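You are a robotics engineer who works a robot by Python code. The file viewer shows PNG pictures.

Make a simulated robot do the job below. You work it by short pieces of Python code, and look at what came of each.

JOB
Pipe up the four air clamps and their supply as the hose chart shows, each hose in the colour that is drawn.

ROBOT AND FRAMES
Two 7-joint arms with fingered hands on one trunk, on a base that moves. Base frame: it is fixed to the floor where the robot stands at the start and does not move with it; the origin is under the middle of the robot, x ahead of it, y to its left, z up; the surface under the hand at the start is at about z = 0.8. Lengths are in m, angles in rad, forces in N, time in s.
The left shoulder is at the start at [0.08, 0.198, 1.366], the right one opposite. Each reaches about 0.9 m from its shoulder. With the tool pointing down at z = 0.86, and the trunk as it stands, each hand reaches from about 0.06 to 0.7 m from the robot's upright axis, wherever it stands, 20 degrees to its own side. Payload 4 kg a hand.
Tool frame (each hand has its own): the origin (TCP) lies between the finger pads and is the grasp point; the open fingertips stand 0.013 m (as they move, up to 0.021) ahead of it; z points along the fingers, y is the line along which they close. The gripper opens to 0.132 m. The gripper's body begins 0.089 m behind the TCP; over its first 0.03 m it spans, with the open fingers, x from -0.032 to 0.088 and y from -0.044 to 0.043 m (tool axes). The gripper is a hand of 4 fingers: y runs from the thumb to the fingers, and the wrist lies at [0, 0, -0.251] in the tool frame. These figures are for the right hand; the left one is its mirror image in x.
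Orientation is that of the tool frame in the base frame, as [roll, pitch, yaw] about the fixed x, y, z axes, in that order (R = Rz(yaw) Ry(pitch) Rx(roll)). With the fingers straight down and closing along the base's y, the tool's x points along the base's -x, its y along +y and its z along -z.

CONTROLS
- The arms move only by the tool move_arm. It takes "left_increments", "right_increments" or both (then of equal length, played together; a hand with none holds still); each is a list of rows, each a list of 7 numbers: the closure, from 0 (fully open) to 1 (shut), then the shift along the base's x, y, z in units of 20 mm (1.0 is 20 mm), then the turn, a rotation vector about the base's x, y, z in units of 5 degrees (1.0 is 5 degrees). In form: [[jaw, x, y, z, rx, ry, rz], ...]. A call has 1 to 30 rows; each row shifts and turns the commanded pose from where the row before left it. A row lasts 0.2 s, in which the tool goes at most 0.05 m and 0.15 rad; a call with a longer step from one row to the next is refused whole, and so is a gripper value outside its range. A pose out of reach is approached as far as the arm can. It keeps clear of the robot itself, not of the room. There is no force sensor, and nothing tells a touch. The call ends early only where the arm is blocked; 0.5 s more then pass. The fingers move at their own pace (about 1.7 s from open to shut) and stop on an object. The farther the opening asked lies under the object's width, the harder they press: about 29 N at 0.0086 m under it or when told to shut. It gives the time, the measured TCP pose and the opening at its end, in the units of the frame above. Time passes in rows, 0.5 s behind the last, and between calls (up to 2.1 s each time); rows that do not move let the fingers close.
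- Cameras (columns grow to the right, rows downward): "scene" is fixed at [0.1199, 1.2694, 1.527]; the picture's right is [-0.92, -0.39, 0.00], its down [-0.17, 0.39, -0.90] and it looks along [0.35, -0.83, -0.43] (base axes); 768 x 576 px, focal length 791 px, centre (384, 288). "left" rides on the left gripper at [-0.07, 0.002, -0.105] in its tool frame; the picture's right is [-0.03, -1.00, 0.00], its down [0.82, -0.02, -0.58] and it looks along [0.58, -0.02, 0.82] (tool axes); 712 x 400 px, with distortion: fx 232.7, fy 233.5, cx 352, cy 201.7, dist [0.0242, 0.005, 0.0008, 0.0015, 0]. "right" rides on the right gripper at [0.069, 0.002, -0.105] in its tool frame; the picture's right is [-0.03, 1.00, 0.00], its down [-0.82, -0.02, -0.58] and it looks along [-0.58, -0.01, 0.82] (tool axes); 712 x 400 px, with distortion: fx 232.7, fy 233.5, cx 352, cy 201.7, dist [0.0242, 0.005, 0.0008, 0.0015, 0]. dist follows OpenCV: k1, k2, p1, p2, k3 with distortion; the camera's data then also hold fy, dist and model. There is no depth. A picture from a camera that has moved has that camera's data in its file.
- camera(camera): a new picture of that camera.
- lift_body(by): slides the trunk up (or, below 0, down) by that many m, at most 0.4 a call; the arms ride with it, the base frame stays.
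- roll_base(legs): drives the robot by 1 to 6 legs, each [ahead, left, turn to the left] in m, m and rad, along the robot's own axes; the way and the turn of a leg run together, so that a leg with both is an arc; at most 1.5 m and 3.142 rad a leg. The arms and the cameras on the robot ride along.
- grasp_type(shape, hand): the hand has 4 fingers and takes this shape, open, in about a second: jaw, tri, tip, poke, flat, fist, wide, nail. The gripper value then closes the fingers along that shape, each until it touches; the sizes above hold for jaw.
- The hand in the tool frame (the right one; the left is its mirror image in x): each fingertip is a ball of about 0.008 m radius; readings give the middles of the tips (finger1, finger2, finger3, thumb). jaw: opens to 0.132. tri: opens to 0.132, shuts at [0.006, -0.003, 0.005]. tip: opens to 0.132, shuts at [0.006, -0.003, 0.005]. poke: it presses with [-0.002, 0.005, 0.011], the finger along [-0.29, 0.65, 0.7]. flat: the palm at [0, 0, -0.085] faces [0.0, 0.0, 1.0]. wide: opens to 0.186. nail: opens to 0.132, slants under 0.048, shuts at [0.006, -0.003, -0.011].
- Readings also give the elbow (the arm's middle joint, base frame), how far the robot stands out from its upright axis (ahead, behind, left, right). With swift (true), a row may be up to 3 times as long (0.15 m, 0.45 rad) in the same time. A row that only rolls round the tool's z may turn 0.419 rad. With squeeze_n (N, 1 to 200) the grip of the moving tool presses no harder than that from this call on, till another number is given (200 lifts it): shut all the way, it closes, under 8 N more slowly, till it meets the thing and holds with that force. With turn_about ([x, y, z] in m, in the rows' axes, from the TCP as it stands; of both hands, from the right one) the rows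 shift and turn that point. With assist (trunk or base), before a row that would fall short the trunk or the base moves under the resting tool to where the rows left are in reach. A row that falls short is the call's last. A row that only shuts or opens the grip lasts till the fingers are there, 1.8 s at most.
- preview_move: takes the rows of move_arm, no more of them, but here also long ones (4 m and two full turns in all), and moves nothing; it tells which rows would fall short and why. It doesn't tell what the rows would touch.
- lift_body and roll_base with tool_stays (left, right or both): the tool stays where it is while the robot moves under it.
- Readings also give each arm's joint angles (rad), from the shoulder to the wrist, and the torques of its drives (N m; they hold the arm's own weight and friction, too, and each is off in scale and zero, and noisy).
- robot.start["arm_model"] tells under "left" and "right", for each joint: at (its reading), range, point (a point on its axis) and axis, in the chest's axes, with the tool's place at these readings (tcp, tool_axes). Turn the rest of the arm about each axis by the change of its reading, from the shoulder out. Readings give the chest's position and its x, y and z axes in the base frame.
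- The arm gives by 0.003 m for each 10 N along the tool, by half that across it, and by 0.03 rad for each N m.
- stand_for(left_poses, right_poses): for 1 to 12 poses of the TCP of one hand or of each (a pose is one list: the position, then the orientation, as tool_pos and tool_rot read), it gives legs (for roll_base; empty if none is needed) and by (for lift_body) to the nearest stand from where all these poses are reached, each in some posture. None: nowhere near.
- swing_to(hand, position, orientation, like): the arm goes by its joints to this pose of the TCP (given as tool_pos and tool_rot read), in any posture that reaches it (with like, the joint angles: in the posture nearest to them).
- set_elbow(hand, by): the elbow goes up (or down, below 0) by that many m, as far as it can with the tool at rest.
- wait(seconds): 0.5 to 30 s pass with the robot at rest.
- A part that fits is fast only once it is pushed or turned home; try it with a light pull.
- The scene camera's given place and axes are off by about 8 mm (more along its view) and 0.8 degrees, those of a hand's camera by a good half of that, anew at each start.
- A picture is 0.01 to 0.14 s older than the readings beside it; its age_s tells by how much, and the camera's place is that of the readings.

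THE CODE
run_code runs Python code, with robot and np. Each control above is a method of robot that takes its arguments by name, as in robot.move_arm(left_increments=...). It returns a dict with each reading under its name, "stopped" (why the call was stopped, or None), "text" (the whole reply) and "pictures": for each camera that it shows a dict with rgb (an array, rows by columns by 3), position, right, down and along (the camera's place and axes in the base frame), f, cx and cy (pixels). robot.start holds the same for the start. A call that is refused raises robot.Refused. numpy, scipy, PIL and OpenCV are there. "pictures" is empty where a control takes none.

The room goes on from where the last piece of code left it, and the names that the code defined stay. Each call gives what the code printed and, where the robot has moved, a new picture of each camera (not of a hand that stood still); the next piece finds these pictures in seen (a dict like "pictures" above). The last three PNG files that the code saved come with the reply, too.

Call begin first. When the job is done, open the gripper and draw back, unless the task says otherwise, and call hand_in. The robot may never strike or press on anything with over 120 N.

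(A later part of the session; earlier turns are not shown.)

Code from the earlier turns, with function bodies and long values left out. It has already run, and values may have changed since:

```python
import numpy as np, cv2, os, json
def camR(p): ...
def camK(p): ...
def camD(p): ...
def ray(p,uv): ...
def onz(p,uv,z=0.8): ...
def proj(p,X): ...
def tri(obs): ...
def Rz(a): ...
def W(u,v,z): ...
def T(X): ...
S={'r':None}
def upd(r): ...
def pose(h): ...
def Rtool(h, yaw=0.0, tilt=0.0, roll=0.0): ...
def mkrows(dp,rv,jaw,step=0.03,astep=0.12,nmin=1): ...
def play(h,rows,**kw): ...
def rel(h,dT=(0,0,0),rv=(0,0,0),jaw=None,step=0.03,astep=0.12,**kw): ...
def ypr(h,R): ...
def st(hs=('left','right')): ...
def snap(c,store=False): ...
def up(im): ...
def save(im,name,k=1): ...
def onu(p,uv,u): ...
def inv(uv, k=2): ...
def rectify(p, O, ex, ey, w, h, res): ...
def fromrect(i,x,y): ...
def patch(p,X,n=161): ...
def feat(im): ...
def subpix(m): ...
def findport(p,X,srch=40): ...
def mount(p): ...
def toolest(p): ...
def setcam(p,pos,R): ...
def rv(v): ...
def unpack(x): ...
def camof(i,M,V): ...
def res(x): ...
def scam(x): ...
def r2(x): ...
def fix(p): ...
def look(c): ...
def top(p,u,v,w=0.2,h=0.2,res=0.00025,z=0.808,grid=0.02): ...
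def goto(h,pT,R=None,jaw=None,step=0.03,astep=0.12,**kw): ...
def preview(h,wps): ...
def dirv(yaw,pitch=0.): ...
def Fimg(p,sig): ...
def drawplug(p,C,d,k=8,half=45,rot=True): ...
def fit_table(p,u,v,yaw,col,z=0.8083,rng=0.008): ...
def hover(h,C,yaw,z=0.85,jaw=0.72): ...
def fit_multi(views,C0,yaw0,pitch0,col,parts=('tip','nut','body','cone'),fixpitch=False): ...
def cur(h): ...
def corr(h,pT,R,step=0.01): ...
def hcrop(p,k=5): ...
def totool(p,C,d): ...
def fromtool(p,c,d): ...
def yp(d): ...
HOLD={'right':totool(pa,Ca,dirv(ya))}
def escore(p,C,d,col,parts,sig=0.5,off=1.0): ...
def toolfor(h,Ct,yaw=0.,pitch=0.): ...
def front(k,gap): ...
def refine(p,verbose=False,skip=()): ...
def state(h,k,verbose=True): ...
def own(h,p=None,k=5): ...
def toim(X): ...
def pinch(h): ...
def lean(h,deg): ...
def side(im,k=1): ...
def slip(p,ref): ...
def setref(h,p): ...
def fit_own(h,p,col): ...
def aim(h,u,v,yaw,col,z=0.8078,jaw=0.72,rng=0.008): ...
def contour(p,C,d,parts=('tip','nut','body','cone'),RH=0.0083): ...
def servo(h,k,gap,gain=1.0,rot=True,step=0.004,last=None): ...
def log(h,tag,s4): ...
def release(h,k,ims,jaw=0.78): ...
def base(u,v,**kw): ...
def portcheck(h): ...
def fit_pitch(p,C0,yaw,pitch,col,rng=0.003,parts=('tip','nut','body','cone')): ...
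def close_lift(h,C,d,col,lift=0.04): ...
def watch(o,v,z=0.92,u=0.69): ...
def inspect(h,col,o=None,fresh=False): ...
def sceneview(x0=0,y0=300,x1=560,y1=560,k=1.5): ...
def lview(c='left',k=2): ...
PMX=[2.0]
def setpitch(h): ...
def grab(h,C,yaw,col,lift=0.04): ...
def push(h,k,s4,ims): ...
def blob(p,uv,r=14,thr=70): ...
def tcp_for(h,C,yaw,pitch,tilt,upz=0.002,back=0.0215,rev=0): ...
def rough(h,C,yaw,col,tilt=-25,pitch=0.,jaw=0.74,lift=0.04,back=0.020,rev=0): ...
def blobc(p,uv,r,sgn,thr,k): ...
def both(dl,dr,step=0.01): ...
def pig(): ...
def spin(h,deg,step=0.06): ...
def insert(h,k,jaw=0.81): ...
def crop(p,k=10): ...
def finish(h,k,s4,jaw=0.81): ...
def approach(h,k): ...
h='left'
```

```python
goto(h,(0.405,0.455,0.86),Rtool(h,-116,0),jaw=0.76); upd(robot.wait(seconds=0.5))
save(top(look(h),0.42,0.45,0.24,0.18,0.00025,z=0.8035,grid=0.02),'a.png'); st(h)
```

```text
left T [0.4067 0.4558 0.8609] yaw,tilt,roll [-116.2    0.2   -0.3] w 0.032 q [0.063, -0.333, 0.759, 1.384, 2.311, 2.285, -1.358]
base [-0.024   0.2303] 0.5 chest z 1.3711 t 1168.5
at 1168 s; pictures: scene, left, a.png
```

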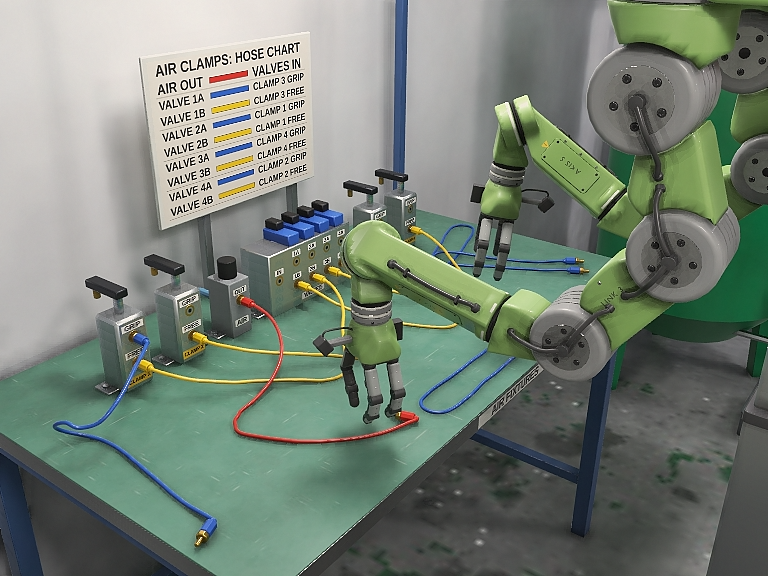

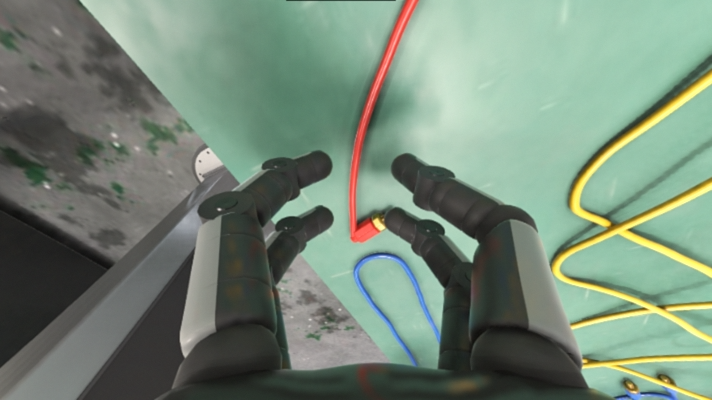

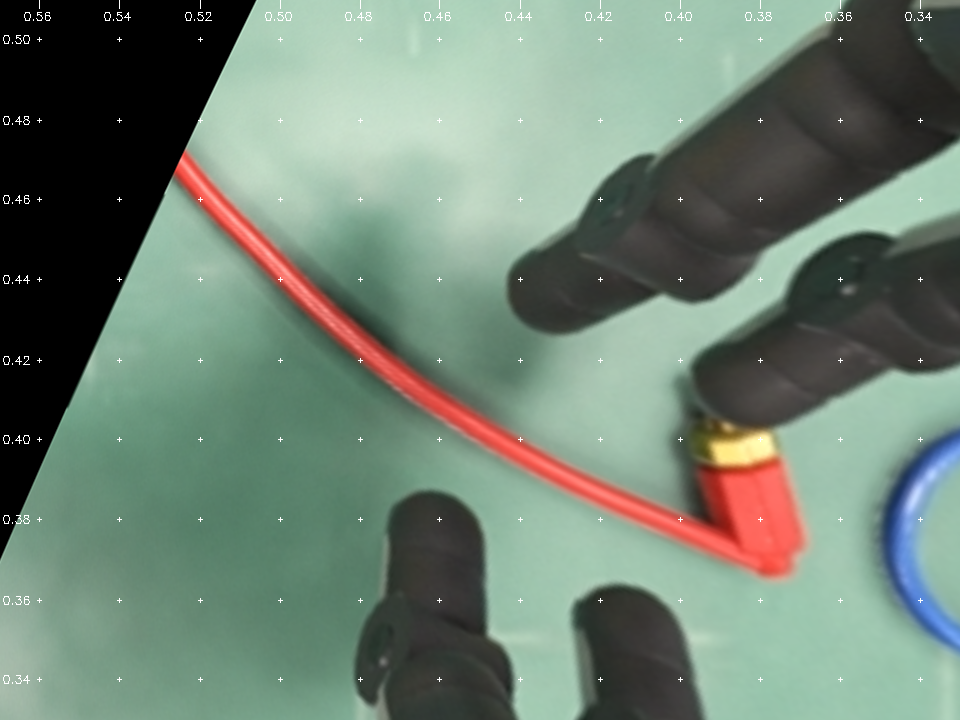

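```python
R=Rtool(h,-119,0)
rel(h,jaw=0.8)
corr(h,(0.404,0.452,0.825),R); q,Rc,p=corr(h,(0.404,0.452,0.8135),R,0.004); print(q)
rel(h,jaw=1.0); upd(robot.wait(seconds=0.5)); print(S['r'][h+'_fingertips'],S['r'][h+'_gripper_width'])
rel(h,(0,0.008,0.003),step=0.005)
ims=[look(h)['rgb'][100:330,200:520]]
for (u_,v_,y_) in [(0.40,0.50,-112),(0.40,0.54,-105),(0.405,0.58,-100)]:
    corr(h,(u_,v_,0.817),Rtool(h,y_,0),0.01); ims.append(look(h)['rgb'][100:330,200:520])
save(np.hstack(ims),'a.png'); st(h)
```

```text
[0.4048 0.4533 0.814 ]
[[-0.0183, 0.0116, 0.0055], [0.0187, 0.0107, 0.0048], [0.0182, -0.0101, 0.0055], [-0.0179, -0.0084, 0.0048]] 0.0031
STOPPED: stopped in row 3 (left hand): the arm was blocked; the commanded pose is now the measured one
left T [0.3988 0.5454 0.8176] yaw,tilt,roll [-104.3    0.2   -0.4] w 0.0001 q [0.316, -0.243, 0.63, 1.309, 2.423, 2.103, -1.292]
base [-0.024   0.2304] 0.5 chest z 1.3724 t 1178.0
at 1178 s; pictures: scene, left, a.png
```

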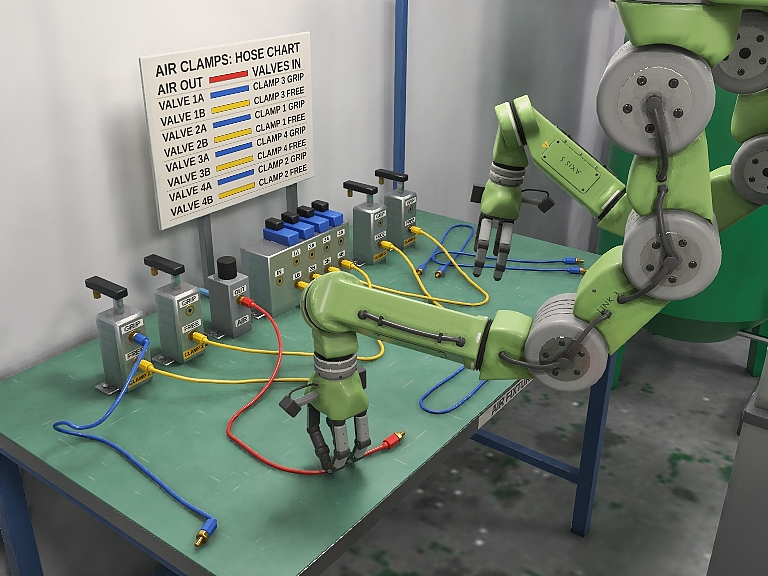

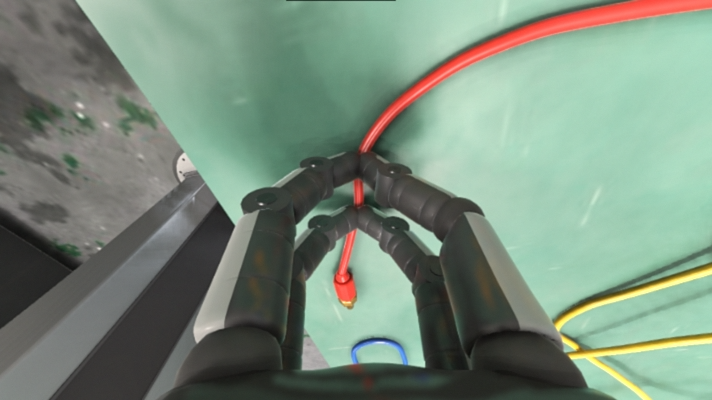

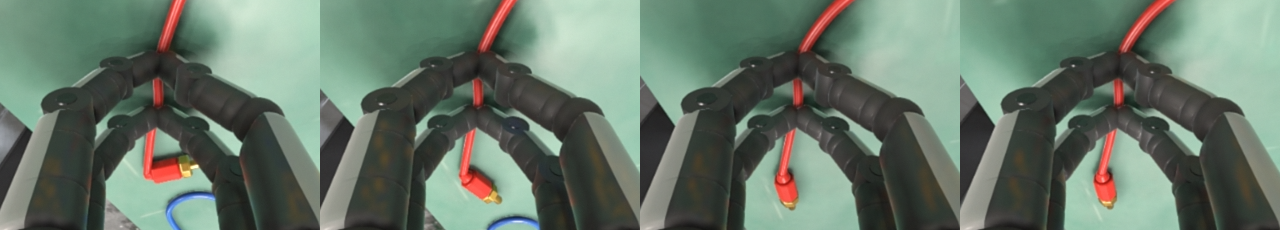

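```python
print(S['r']['text'])
rel(h,jaw=0.82); upd(robot.wait(seconds=0.5)); print(S['r'][h+'_joint torques'])
rel(h,(0,0,0.035),step=0.008); print(S['r'][h+'_joint torques'])
save(top(look(h),0.40,0.46,0.24,0.18,0.00025,grid=0.02),'a.png'); st(h)
```

```text
time: 1178.0
left_tool_pos: [0.5246, 0.4258, 0.8176]
left_tool_rot: [3.135, -0.003, -2.078]
left_gripper_width: 0.0001
left_shape: jaw
left_fingertips: [[-0.0185, 0.0053, 0.0069], [0.018, 0.005, 0.0063], [0.0184, -0.0042, 0.005], [-0.0183, -0.0034, 0.0059]]
left_joint angles: [0.316, -0.243, 0.63, 1.309, 2.423, 2.103, -1.292]
left_joint torques: [0.43, 7.33, 8.63, 5.38, -0.15, -1.0, 0.12]
left_elbow: [0.2187, 0.4074, 1.0667]
right_tool_pos: [0.4324, -0.0253, 0.971]
right_tool_rot: [3.14, 0.138, -2.875]
right_gripper_width: 0.0868
right_shape: jaw
right_fingertips: [[0.018, 0.0537, 0.0053], [-0.0184, 0.0546, 0.0052], [-0.0177, -0.0545, 0.0046], [0.018, -0.0546, 0.0055]]
right_joint angles: [-0.091, -0.356, 0.901, 1.588, 2.073, 2.681, 0.044]
right_joint torques: [-0.8, 6.51, 10.55, 5.96, -0.01, -0.06, -0.01]
right_elbow: [0.1249, 0.0088, 1.0909]
left joints allow a turn about the tool's z of: [1.745, -4.363]
trunk travel left (down, up): [-0.781, 0.059]
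robot x, y, heading: [0.0355, 0.2289, -0.249]
stands out: [0.504, 0.275, 0.405, 0.275]
chest position: [0.0362, 0.2301, 1.3724]
chest axes: [[0.9689, -0.2473, -0.0011], [0.2473, 0.9689, -0.0001], [0.0011, -0.0002, 1.0]]
stopped in row 3 (left hand): the arm was blocked; the commanded pose is now the measured one
[0.4, 6.86, 8.23, 5.26, 0.01, -0.21, 0.07]
[0.09, 7.67, 9.18, 5.17, -0.01, -0.2, 0.03]
left T [0.3985 0.5457 0.8514] yaw,tilt,roll [-104.2    0.2   -0.3] w 0.023 q [0.316, -0.288, 0.726, 1.346, 2.339, 2.241, -1.374]
base [-0.024   0.2303] 0.5 chest z 1.3724 t 1183.6
at 1184 s; pictures: scene, left, a.png
```

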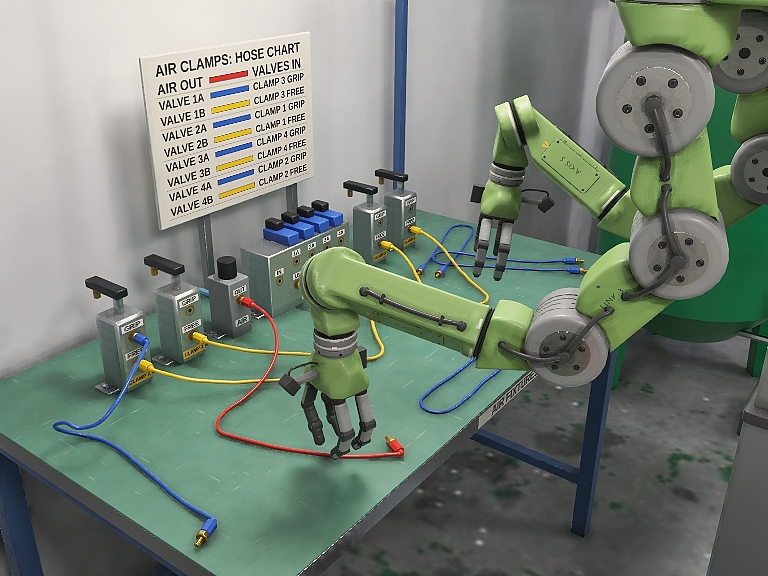

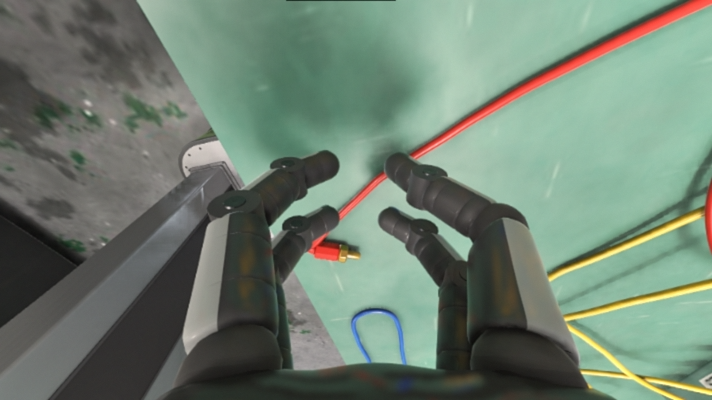

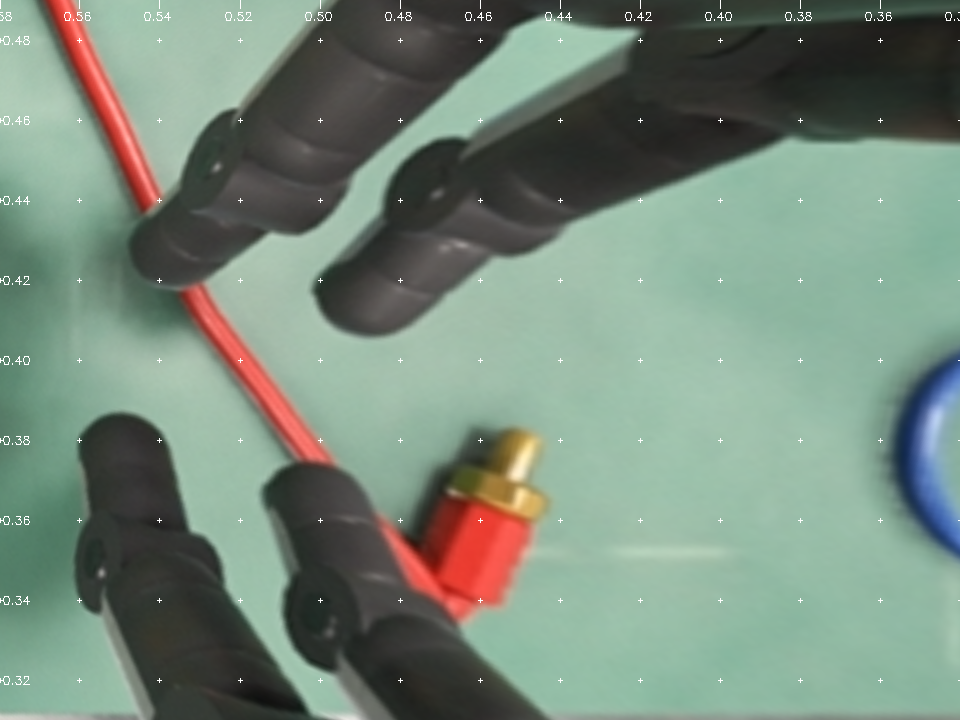

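```python
goto(h,(0.37,0.49,0.89),Rtool(h,-60,0))
goto(h,(0.335,0.468,0.865),Rtool(h,-20,0),jaw=0.76); upd(robot.wait(seconds=0.5))
p=look(h); C,yw,s_=fit_table(p,0.367,0.455,-20,'r',rng=0.008); print(C,yw,s_)
save(drawplug(p,C,dirv(yw),4,60),'b.png')
save(top(p,0.37,0.47,0.16,0.14,0.0002,grid=0.02),'a.png'); st(h)
```

```text
[0.3692 0.4577 0.8083] -25.659024605176178 0.5294987316520943
left T [0.3331 0.4686 0.8627] yaw,tilt,roll [-20.1   0.1  -0.4] w 0.0309 q [0.14, -0.452, 0.548, 1.785, 2.236, 2.405, 0.161]
base [-0.024   0.2303] 0.5 chest z 1.3725 t 1187.7
at 1188 s; pictures: scene, left, b.png, a.png
```

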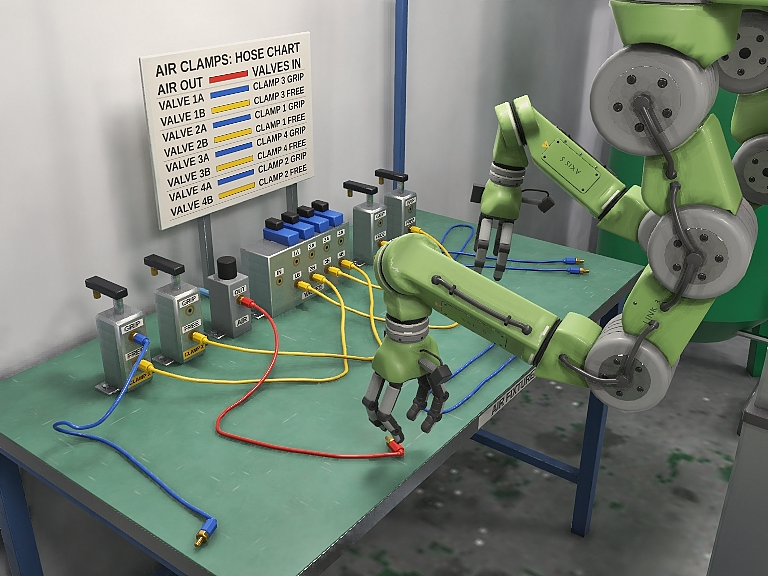

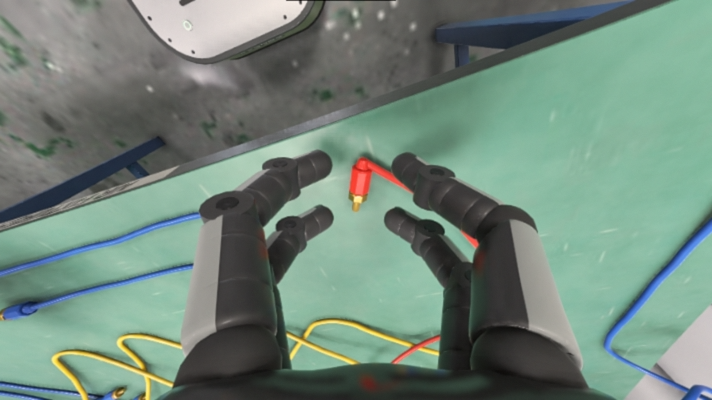

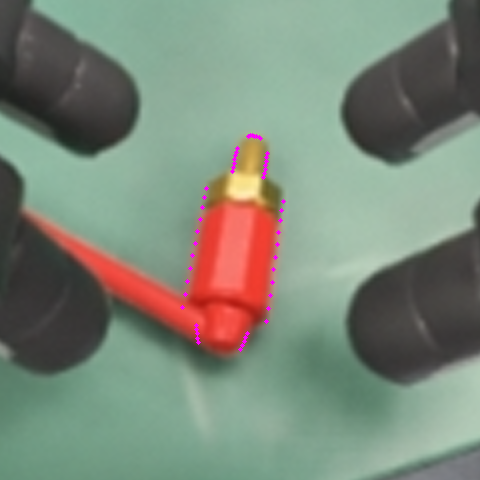

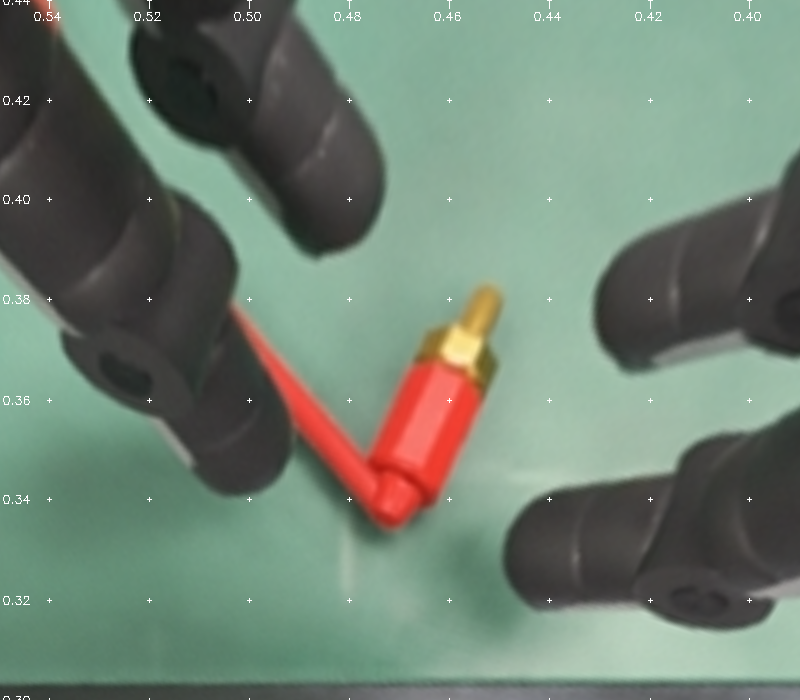

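```python
im=rough(h,C,yw,'r',tilt=-8,jaw=0.815,lift=0.02,back=0.012); save(im,'a.png'); st(h)
```

```text
fit [0.3705 0.4577 0.8083] -26.0 0.56
at [0.3453 0.4682 0.8175] want [0.3443 0.4704 0.8168]
[[-0.0181, 0.006, 0.0046], [0.0175, 0.0126, 0.0041], [0.0182, -0.0114, 0.0044], [-0.0197, -0.0031, 0.0045]]
left T [0.3456 0.4693 0.8377] yaw,tilt,roll [-26.3  -8.   -0. ] w 0.0017 q [0.066, -0.337, 0.548, 1.578, 2.117, 2.456, 0.07]
base [-0.024   0.2304] 0.5 chest z 1.3707 t 1194.9
at 1195 s; pictures: scene, left, a.png
```

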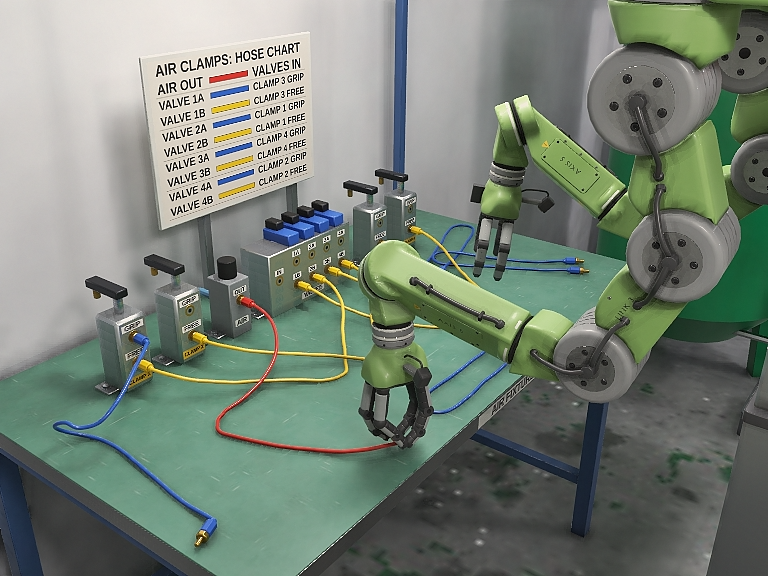

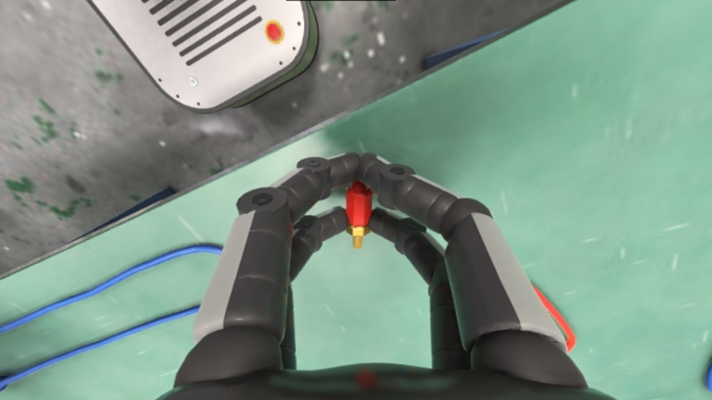

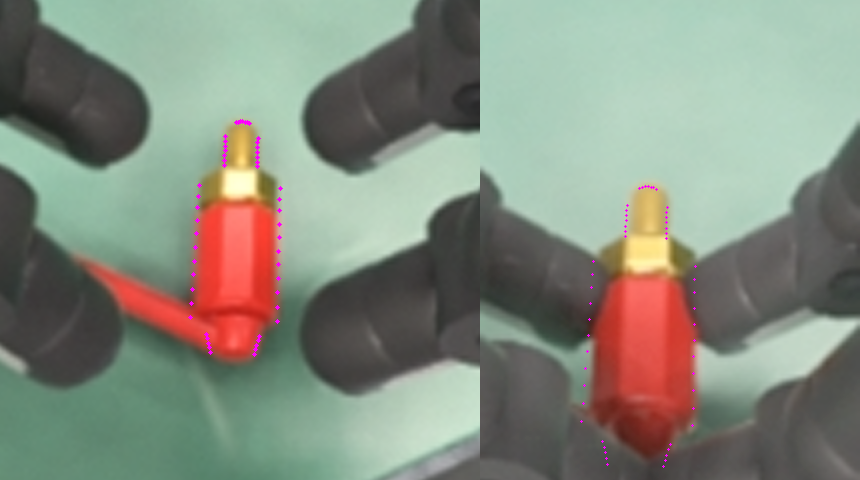

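```python
def place(h,u,v,yaw,tilt,z=0.8088,jaw=0.8,above=0.02,leave=0.04):
    R=Rtool(h,yaw,tilt); c,d=HOLD[h]; dT=T(R@d); cT=T(R@c)
    low=min(0,-0.028*dT[2])   # rear of the body below the nut front
    G=np.array([u,v,z-low])-cT
    assert goto(h,G+[0,0,above],R,step=0.012,astep=0.1)
    corr(h,G+[0,0,0.006],R,0.006); q,Rc,p=corr(h,G,R,0.003); print('set down at',q,'want',G,S['r'][h+'_joint torques'])
    rel(h,jaw=jaw); upd(robot.wait(seconds=0.5)); rel(h,(0,0,leave),step=0.008)
J=np.array([0.385,0.43]); y_=-68
Cn=J+0.035*dirv(y_)[:2]
place(h,Cn[0],Cn[1],y_,-8)
p=look(h); C,yw,s_=fit_table(p,Cn[0],Cn[1],y_,'r',rng=0.008); print(C,yw,s_)
save(drawplug(p,C,dirv(yw),4,60),'b.png'); st(h)
```

```text
set down at [0.3871 0.421  0.8185] want [0.3863 0.4221 0.8181] [0.18, 6.84, 7.99, 5.2, -0.08, -0.57, 0.07]
[0.4042 0.395  0.8083] -73.9619649574197 0.07559144992829137
left T [0.3867 0.4225 0.8577] yaw,tilt,roll [-68.   -7.8   0. ] w 0.0261 q [-0.122, -0.304, 0.649, 1.482, 2.093, 2.417, -0.461]
base [-0.024   0.2303] 0.5 chest z 1.3707 t 1202.1
at 1202 s; pictures: scene, left, b.png
```

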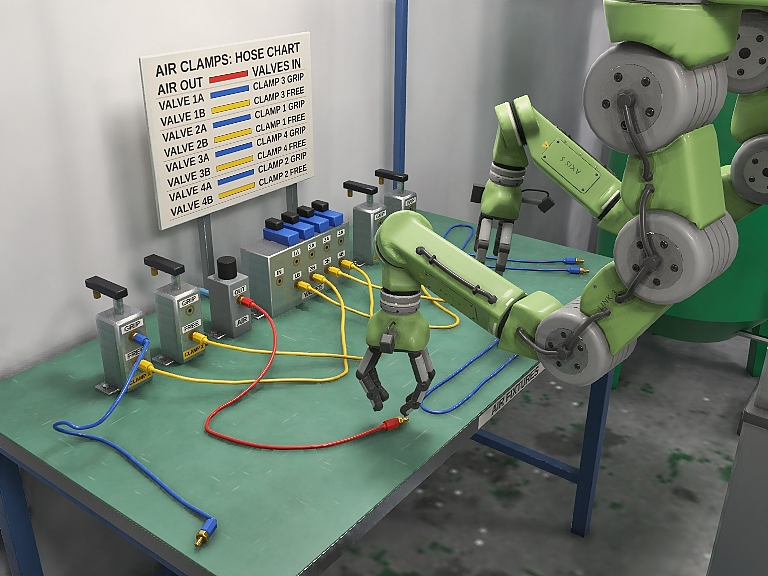

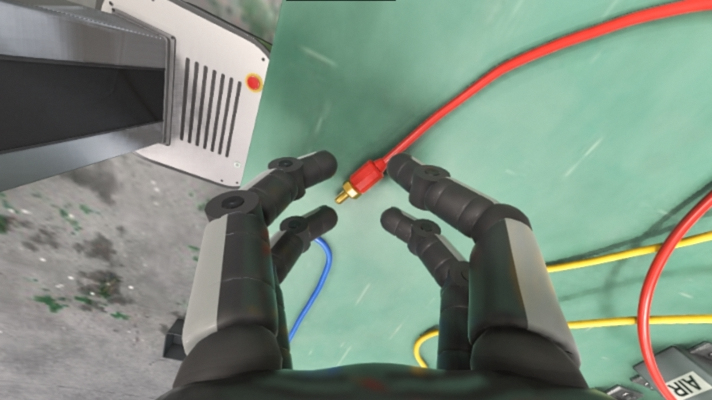

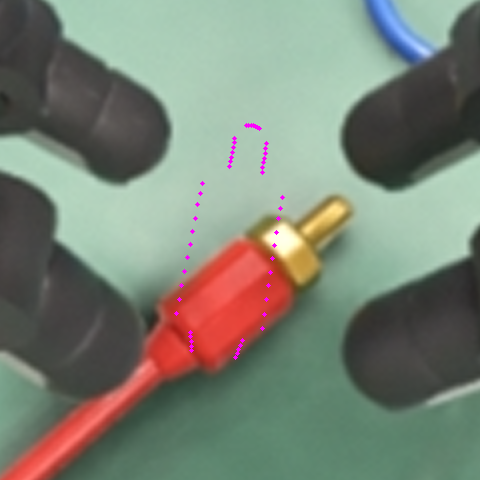

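```python
def pxplug(p,a,b):
    A=T(onz(p,np.array(a,float),0.808)); B=T(onz(p,np.array(b,float),0.808)); return A[0],A[1],np.degrees(np.arctan2(A[1]-B[1],A[0]-B[0]))
u_,v_,y_=pxplug(p,(347,192),(385,162)); print(u_,v_,y_)
C,yw,s_,im1=aim(h,u_,v_,y_,'r',jaw=0.74)
save(im1,'b.png'); assert s_>0.3
im2=grab(h,C,yw,'r'); save(im2,'a.png'); st(h)
```

```text
0.38810558871681494 0.40195906245034496 -115.66092191326585
fit [0.3894 0.4011 0.8078] -114.1 0.57
fit [0.3888 0.4021 0.8078] -114.0 0.52
grasp at [0.4062 0.4382 0.8153] want [0.4052 0.4391]
hold (array([ 0.042 , -0.0017,  0.0048]), array([ 0.9996, -0.019 , -0.022 ])) 0.56 [[-0.0185, 0.0102, 0.0056], [0.0177, 0.0126, 0.005], [0.0172, -0.0116, 0.0051], [-0.0183, -0.0057, 0.0063]]
left T [0.4046 0.4396 0.851 ] yaw,tilt,roll [-113.9   -0.2    0.1] w 0.0 q [0.021, -0.323, 0.702, 1.419, 2.332, 2.251, -1.258]
base [-0.024   0.2304] 0.5 chest z 1.3717 t 1211.4
at 1211 s; pictures: scene, left, b.png, a.png
```

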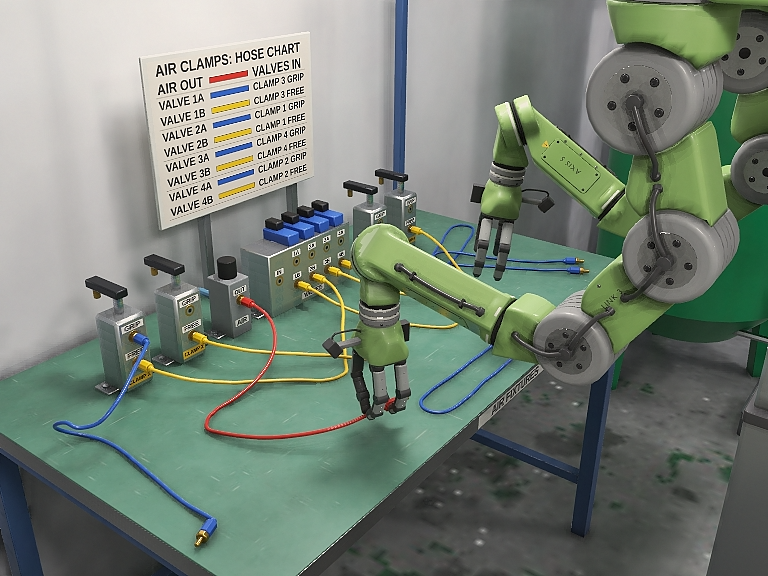

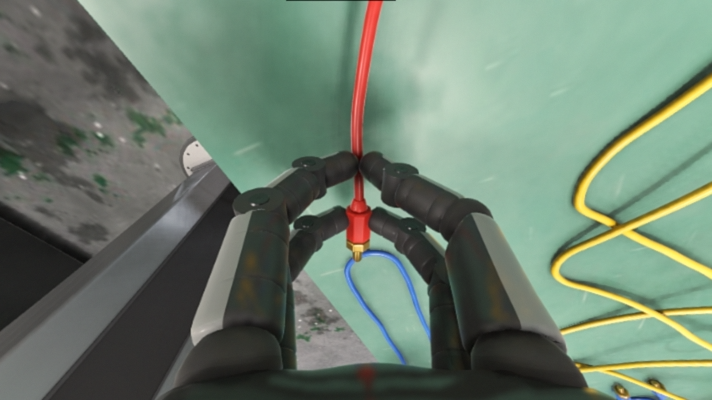

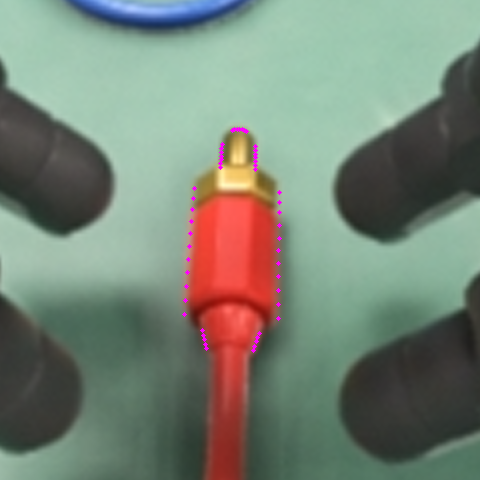

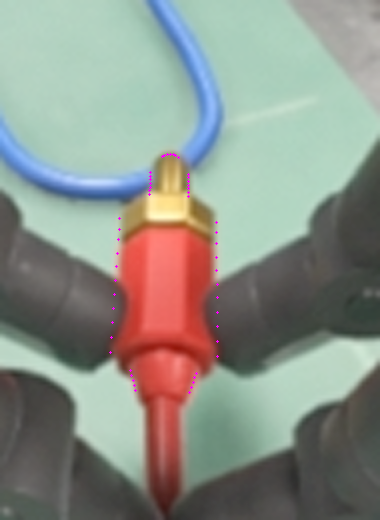

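```python
goto('right',(0.45,0.0,0.97),Rtool('right',30,8))
goto(h,(0.42,0.33,0.89),Rtool(h,-85,0),step=0.02)
goto(h,(0.46,0.27,0.92),Rtool(h,-45,0),step=0.02)
base(0.167,0.16)
goto(h,(0.63,0.238,0.93),Rtool(h,0,0),step=0.02)
watch('right',0.238,z=0.915,u=0.66)
save(inspect(h,'r'),'a.png'); st()
```

```text
base [0.1721 0.1618] 1.1
inspect: tip change mm [-0.4 -0.2  1.1] yaw,pitch [1.3 1.3] -> 1.1 4.4 score 0.42 slip [-0.    0.04  0.76]
hold (array([ 0.0416, -0.0015,  0.0044]), array([ 0.997 , -0.0156, -0.0754]))
left T [0.6275 0.2401 0.9316] yaw,tilt,roll [0.3 0.1 0.2] w 0.0 q [-0.328, -0.08, 0.642, 1.478, 1.918, 2.779, 0.665]
right T [0.6588 0.0965 0.9159] yaw,tilt,roll [89.9 15.   0.1] w 0.0868 q [-0.148, -0.08, 0.665, 1.363, 2.484, 2.431, -0.674]
base [0.1719 0.1618] 1.1 chest z 1.37 t 1225.5
at 1226 s; pictures: scene, right, left, a.png
```

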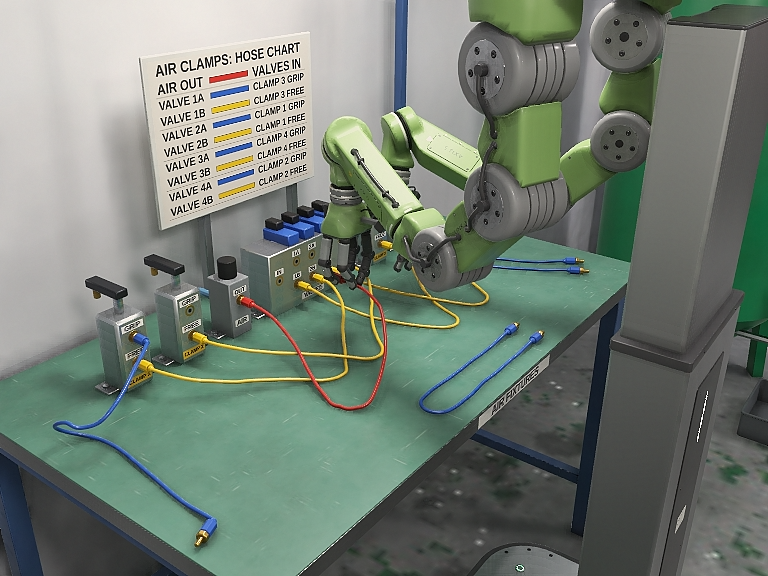

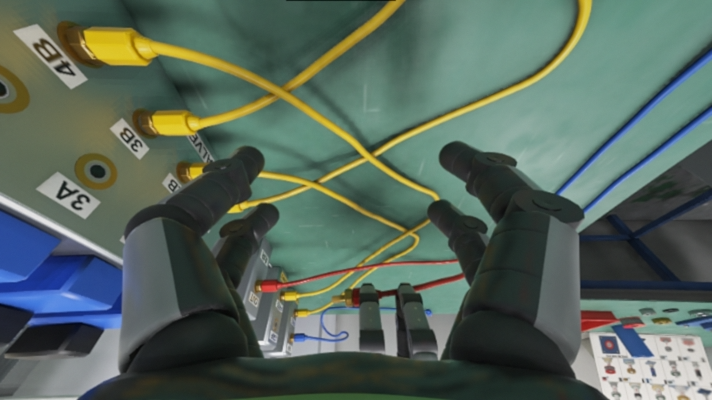

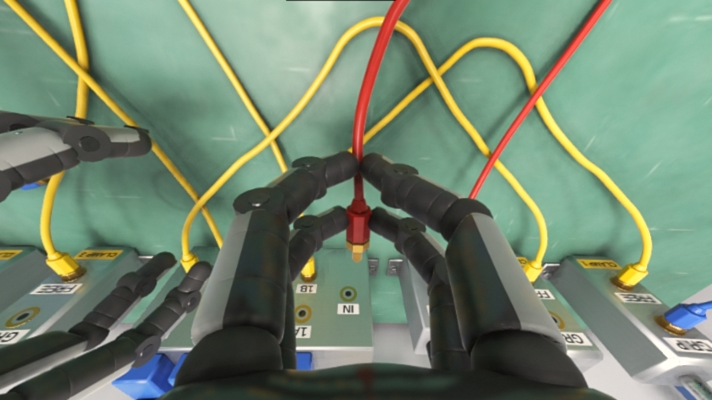

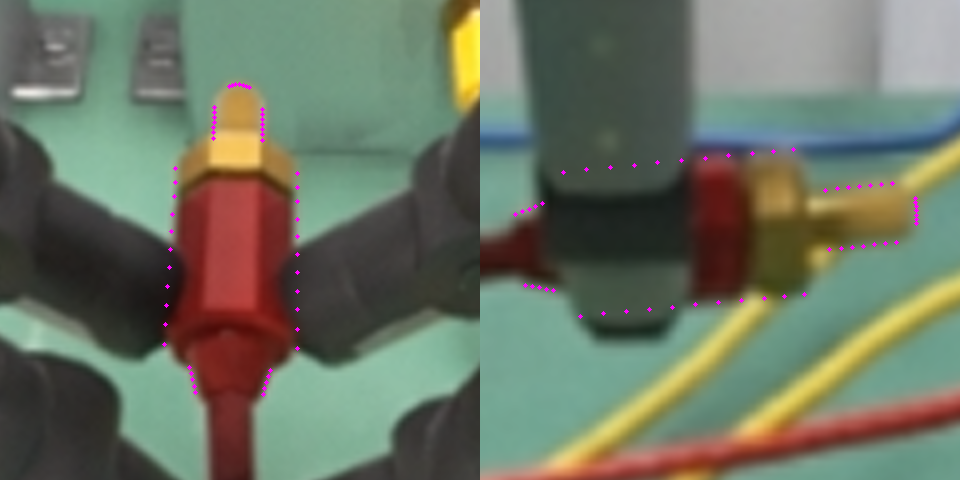

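```python
rel(h,(0.0,0,0.012)); rel('right',(0,0,-0.012)); upd(robot.wait(seconds=0.5))
save(inspect(h,'r'),'a.png')
```

```text
inspect: tip change mm [-0.8 -0.1  0.6] yaw,pitch [1.1 4.4] -> 1.2 4.6 score 0.42 slip [ 0.01 -0.05  0.99]
hold (array([ 0.0408, -0.0015,  0.0038]), array([ 0.9967, -0.0161, -0.0799]))
at 1230 s; pictures: scene, right, left, a.png
```

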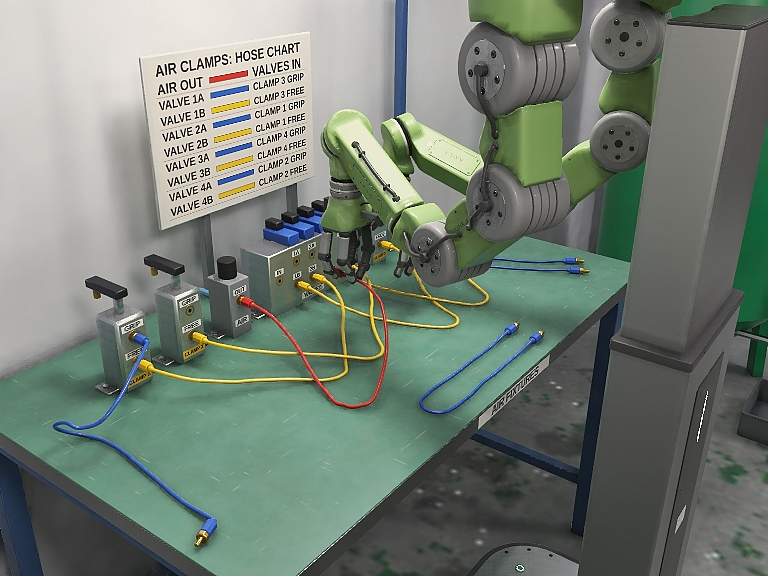

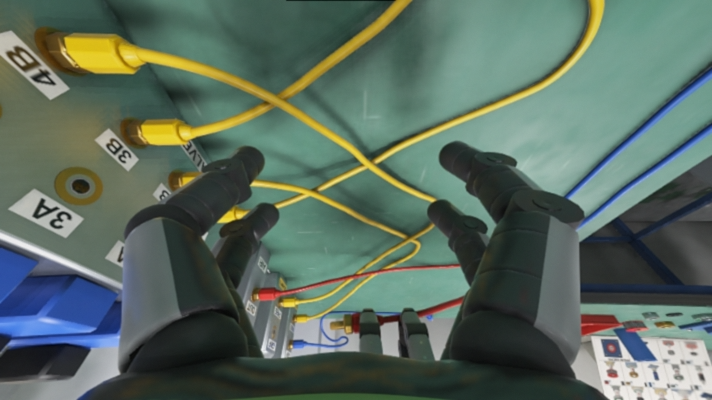

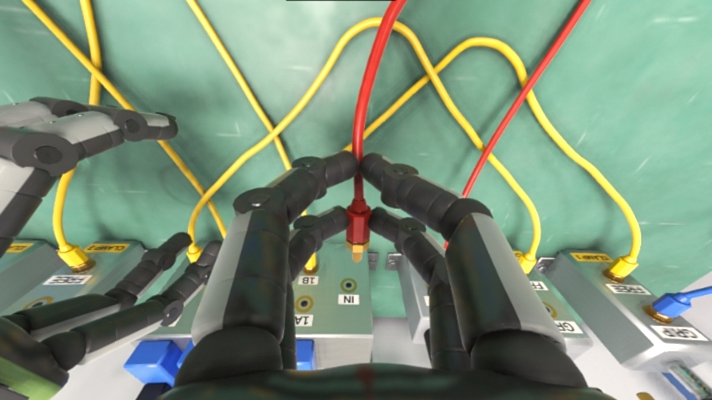

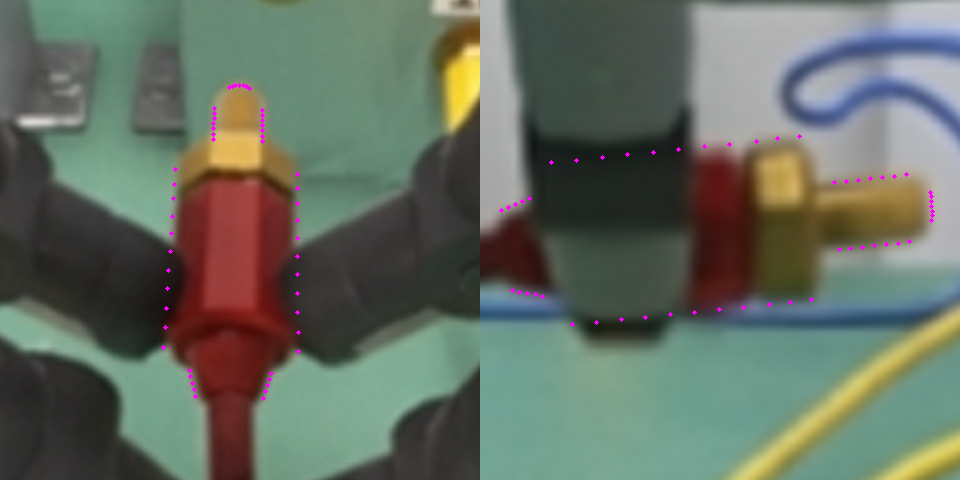

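```python
rel('right',(-0.02,-0.06,0.05))
PMX[0]=2.0
print(insert(h,'IN',jaw=0.80)); st()
```

```text
way [array([-0.01, -0.05,  0.99]), array([ 0.04, -0.59,  0.87])]
20     tip [-20.9   0.3  -0.8] yp [0.2 1.9] slip [-0.18  0.09  0.94] tq 13.93 -0.27
0.012  tip [-11.4   0.1   0. ] yp [0.2 1.9] slip [-0.1   0.05  0.97] tq 14.06 -0.2
0.006  tip [-6.1 -0.6 -0.5] yp [0.2 1.9] slip [ 0.04 -0.03  0.99] tq 14.2 -0.04
0.0025 tip [-2.5 -0.1  0.4] yp [0.3 1.9] slip [0.01 0.05 0.99] tq 14.8 -0.26
total slip [-0.2  -0.48]
c2:1.2(0.1,-0.6)s-0.1 t14 | c6:3.2(0.9,0.3)s-0.3 t17 | c10:6.5(-0.2,0.2)s-0.3 t18 | c13:8.5(-0.4,-0.0)s-0.7 t20 | c16:9.1(-0.2,-0.7)s-1.1 t22 | c18:9.9(-0.3,-0.4)s-1.2 t23 | c20:13.3(0.1,0.0)s-0.9 t22 | c22:13.4(0.2,0.1)s-1.1 t23 | pull:12.9(-0.2,1.6)s0.8 t12
depth 12.5 OK
True
left T [0.7296 0.2368 0.9461] yaw,tilt,roll [-0.6 -2.3  0.1] w 0.0271 q [-0.264, 0.319, 0.543, 1.065, 2.105, 2.578, 0.766]
right T [0.6396 0.0392 0.956 ] yaw,tilt,roll [89.7 15.4 -0.1] w 0.0868 q [-0.005, -0.237, 0.902, 1.372, 2.29, 2.697, -0.993]
base [0.1719 0.1618] 1.1 chest z 1.3673 t 1253.8
at 1254 s; pictures: scene, right, left, a.png
```

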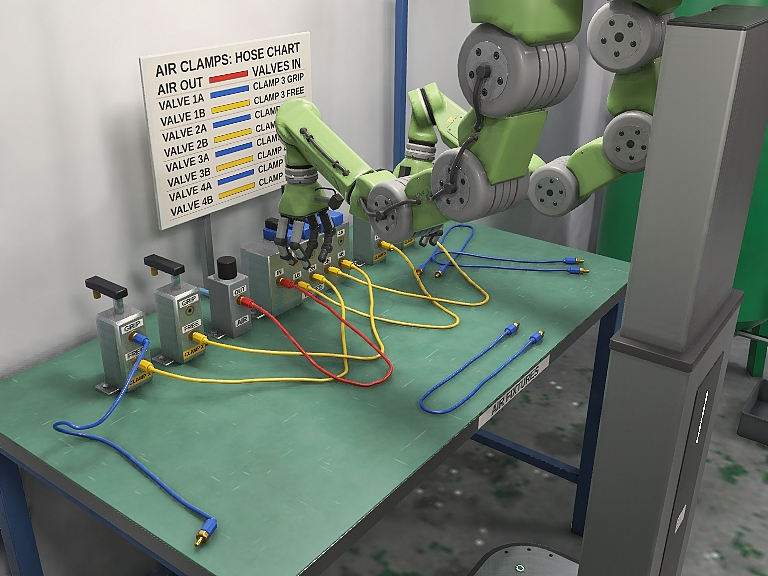

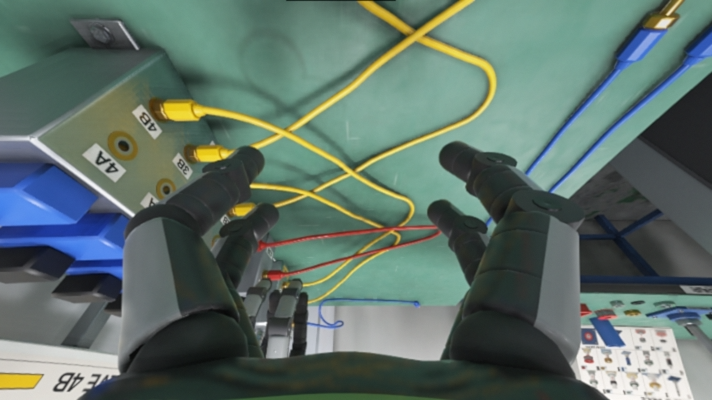

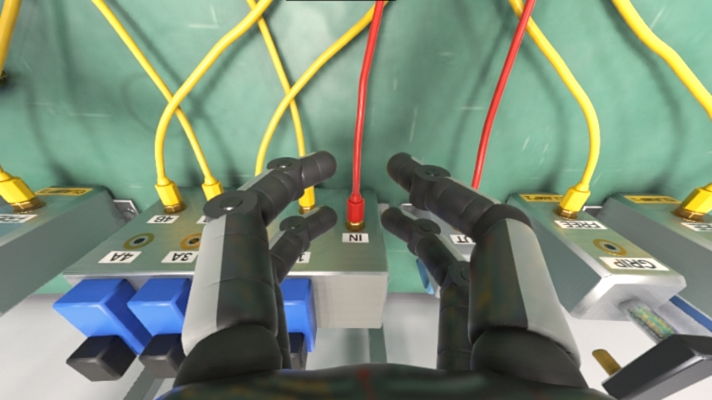

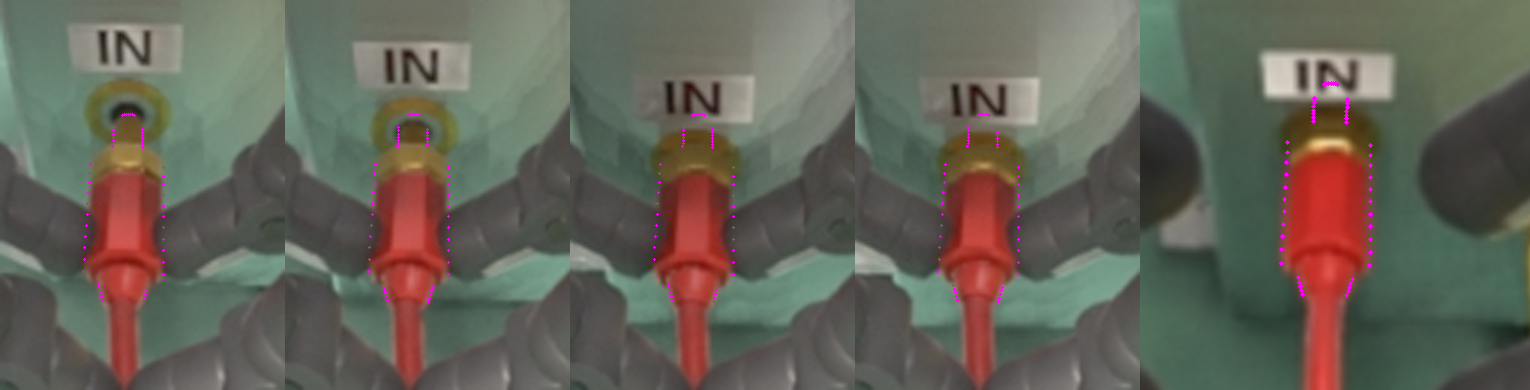

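```python
goto('left',(0.65,0.34,0.97),Rtool('left',0,6),jaw=0.72)
goto('right',(0.62,0.0,0.98),Rtool('right',30,10),jaw=0.3)
base(0.02,0.42)
goto(h,(0.60,0.70,0.97),Rtool(h,0,8),jaw=0.0); upd(robot.wait(seconds=0.5))
save(top(look(h),0.72,0.70,0.4,0.3,0.0005,z=0.81,grid=0.05),'b.png')
goto(h,(0.47,0.72,0.90),Rtool(h,70,0),jaw=0.72)
goto(h,(0.455,0.735,0.87),Rtool(h,110,0)); upd(robot.wait(seconds=0.5))
p=look(h); C,yw,s_=fit_table(p,0.442,0.775,110,'b',rng=0.008); print(C,yw,s_)
save(drawplug(p,C,dirv(yw),4,60),'a.png'); st()
```

```text
base [0.0227 0.4132] 0.4
[0.4367 0.7716 0.8083] 110.67311593966602 0.5080912259369268
left T [0.4541 0.7342 0.8693] yaw,tilt,roll [110.   -0.1   0.1] w 0.0383 q [0.337, 0.007, 0.234, 1.695, 2.147, 2.513, 2.15]
right T [0.4684 0.242  0.9802] yaw,tilt,roll [29.7  9.9 -0.1] w 0.0868 q [-0.017, -0.396, 0.92, 1.644, 2.086, 2.693, -0.021]
base [0.0228 0.4131] 0.4 chest z 1.3696 t 1267.8
at 1268 s; pictures: scene, right, left, b.png, a.png
```

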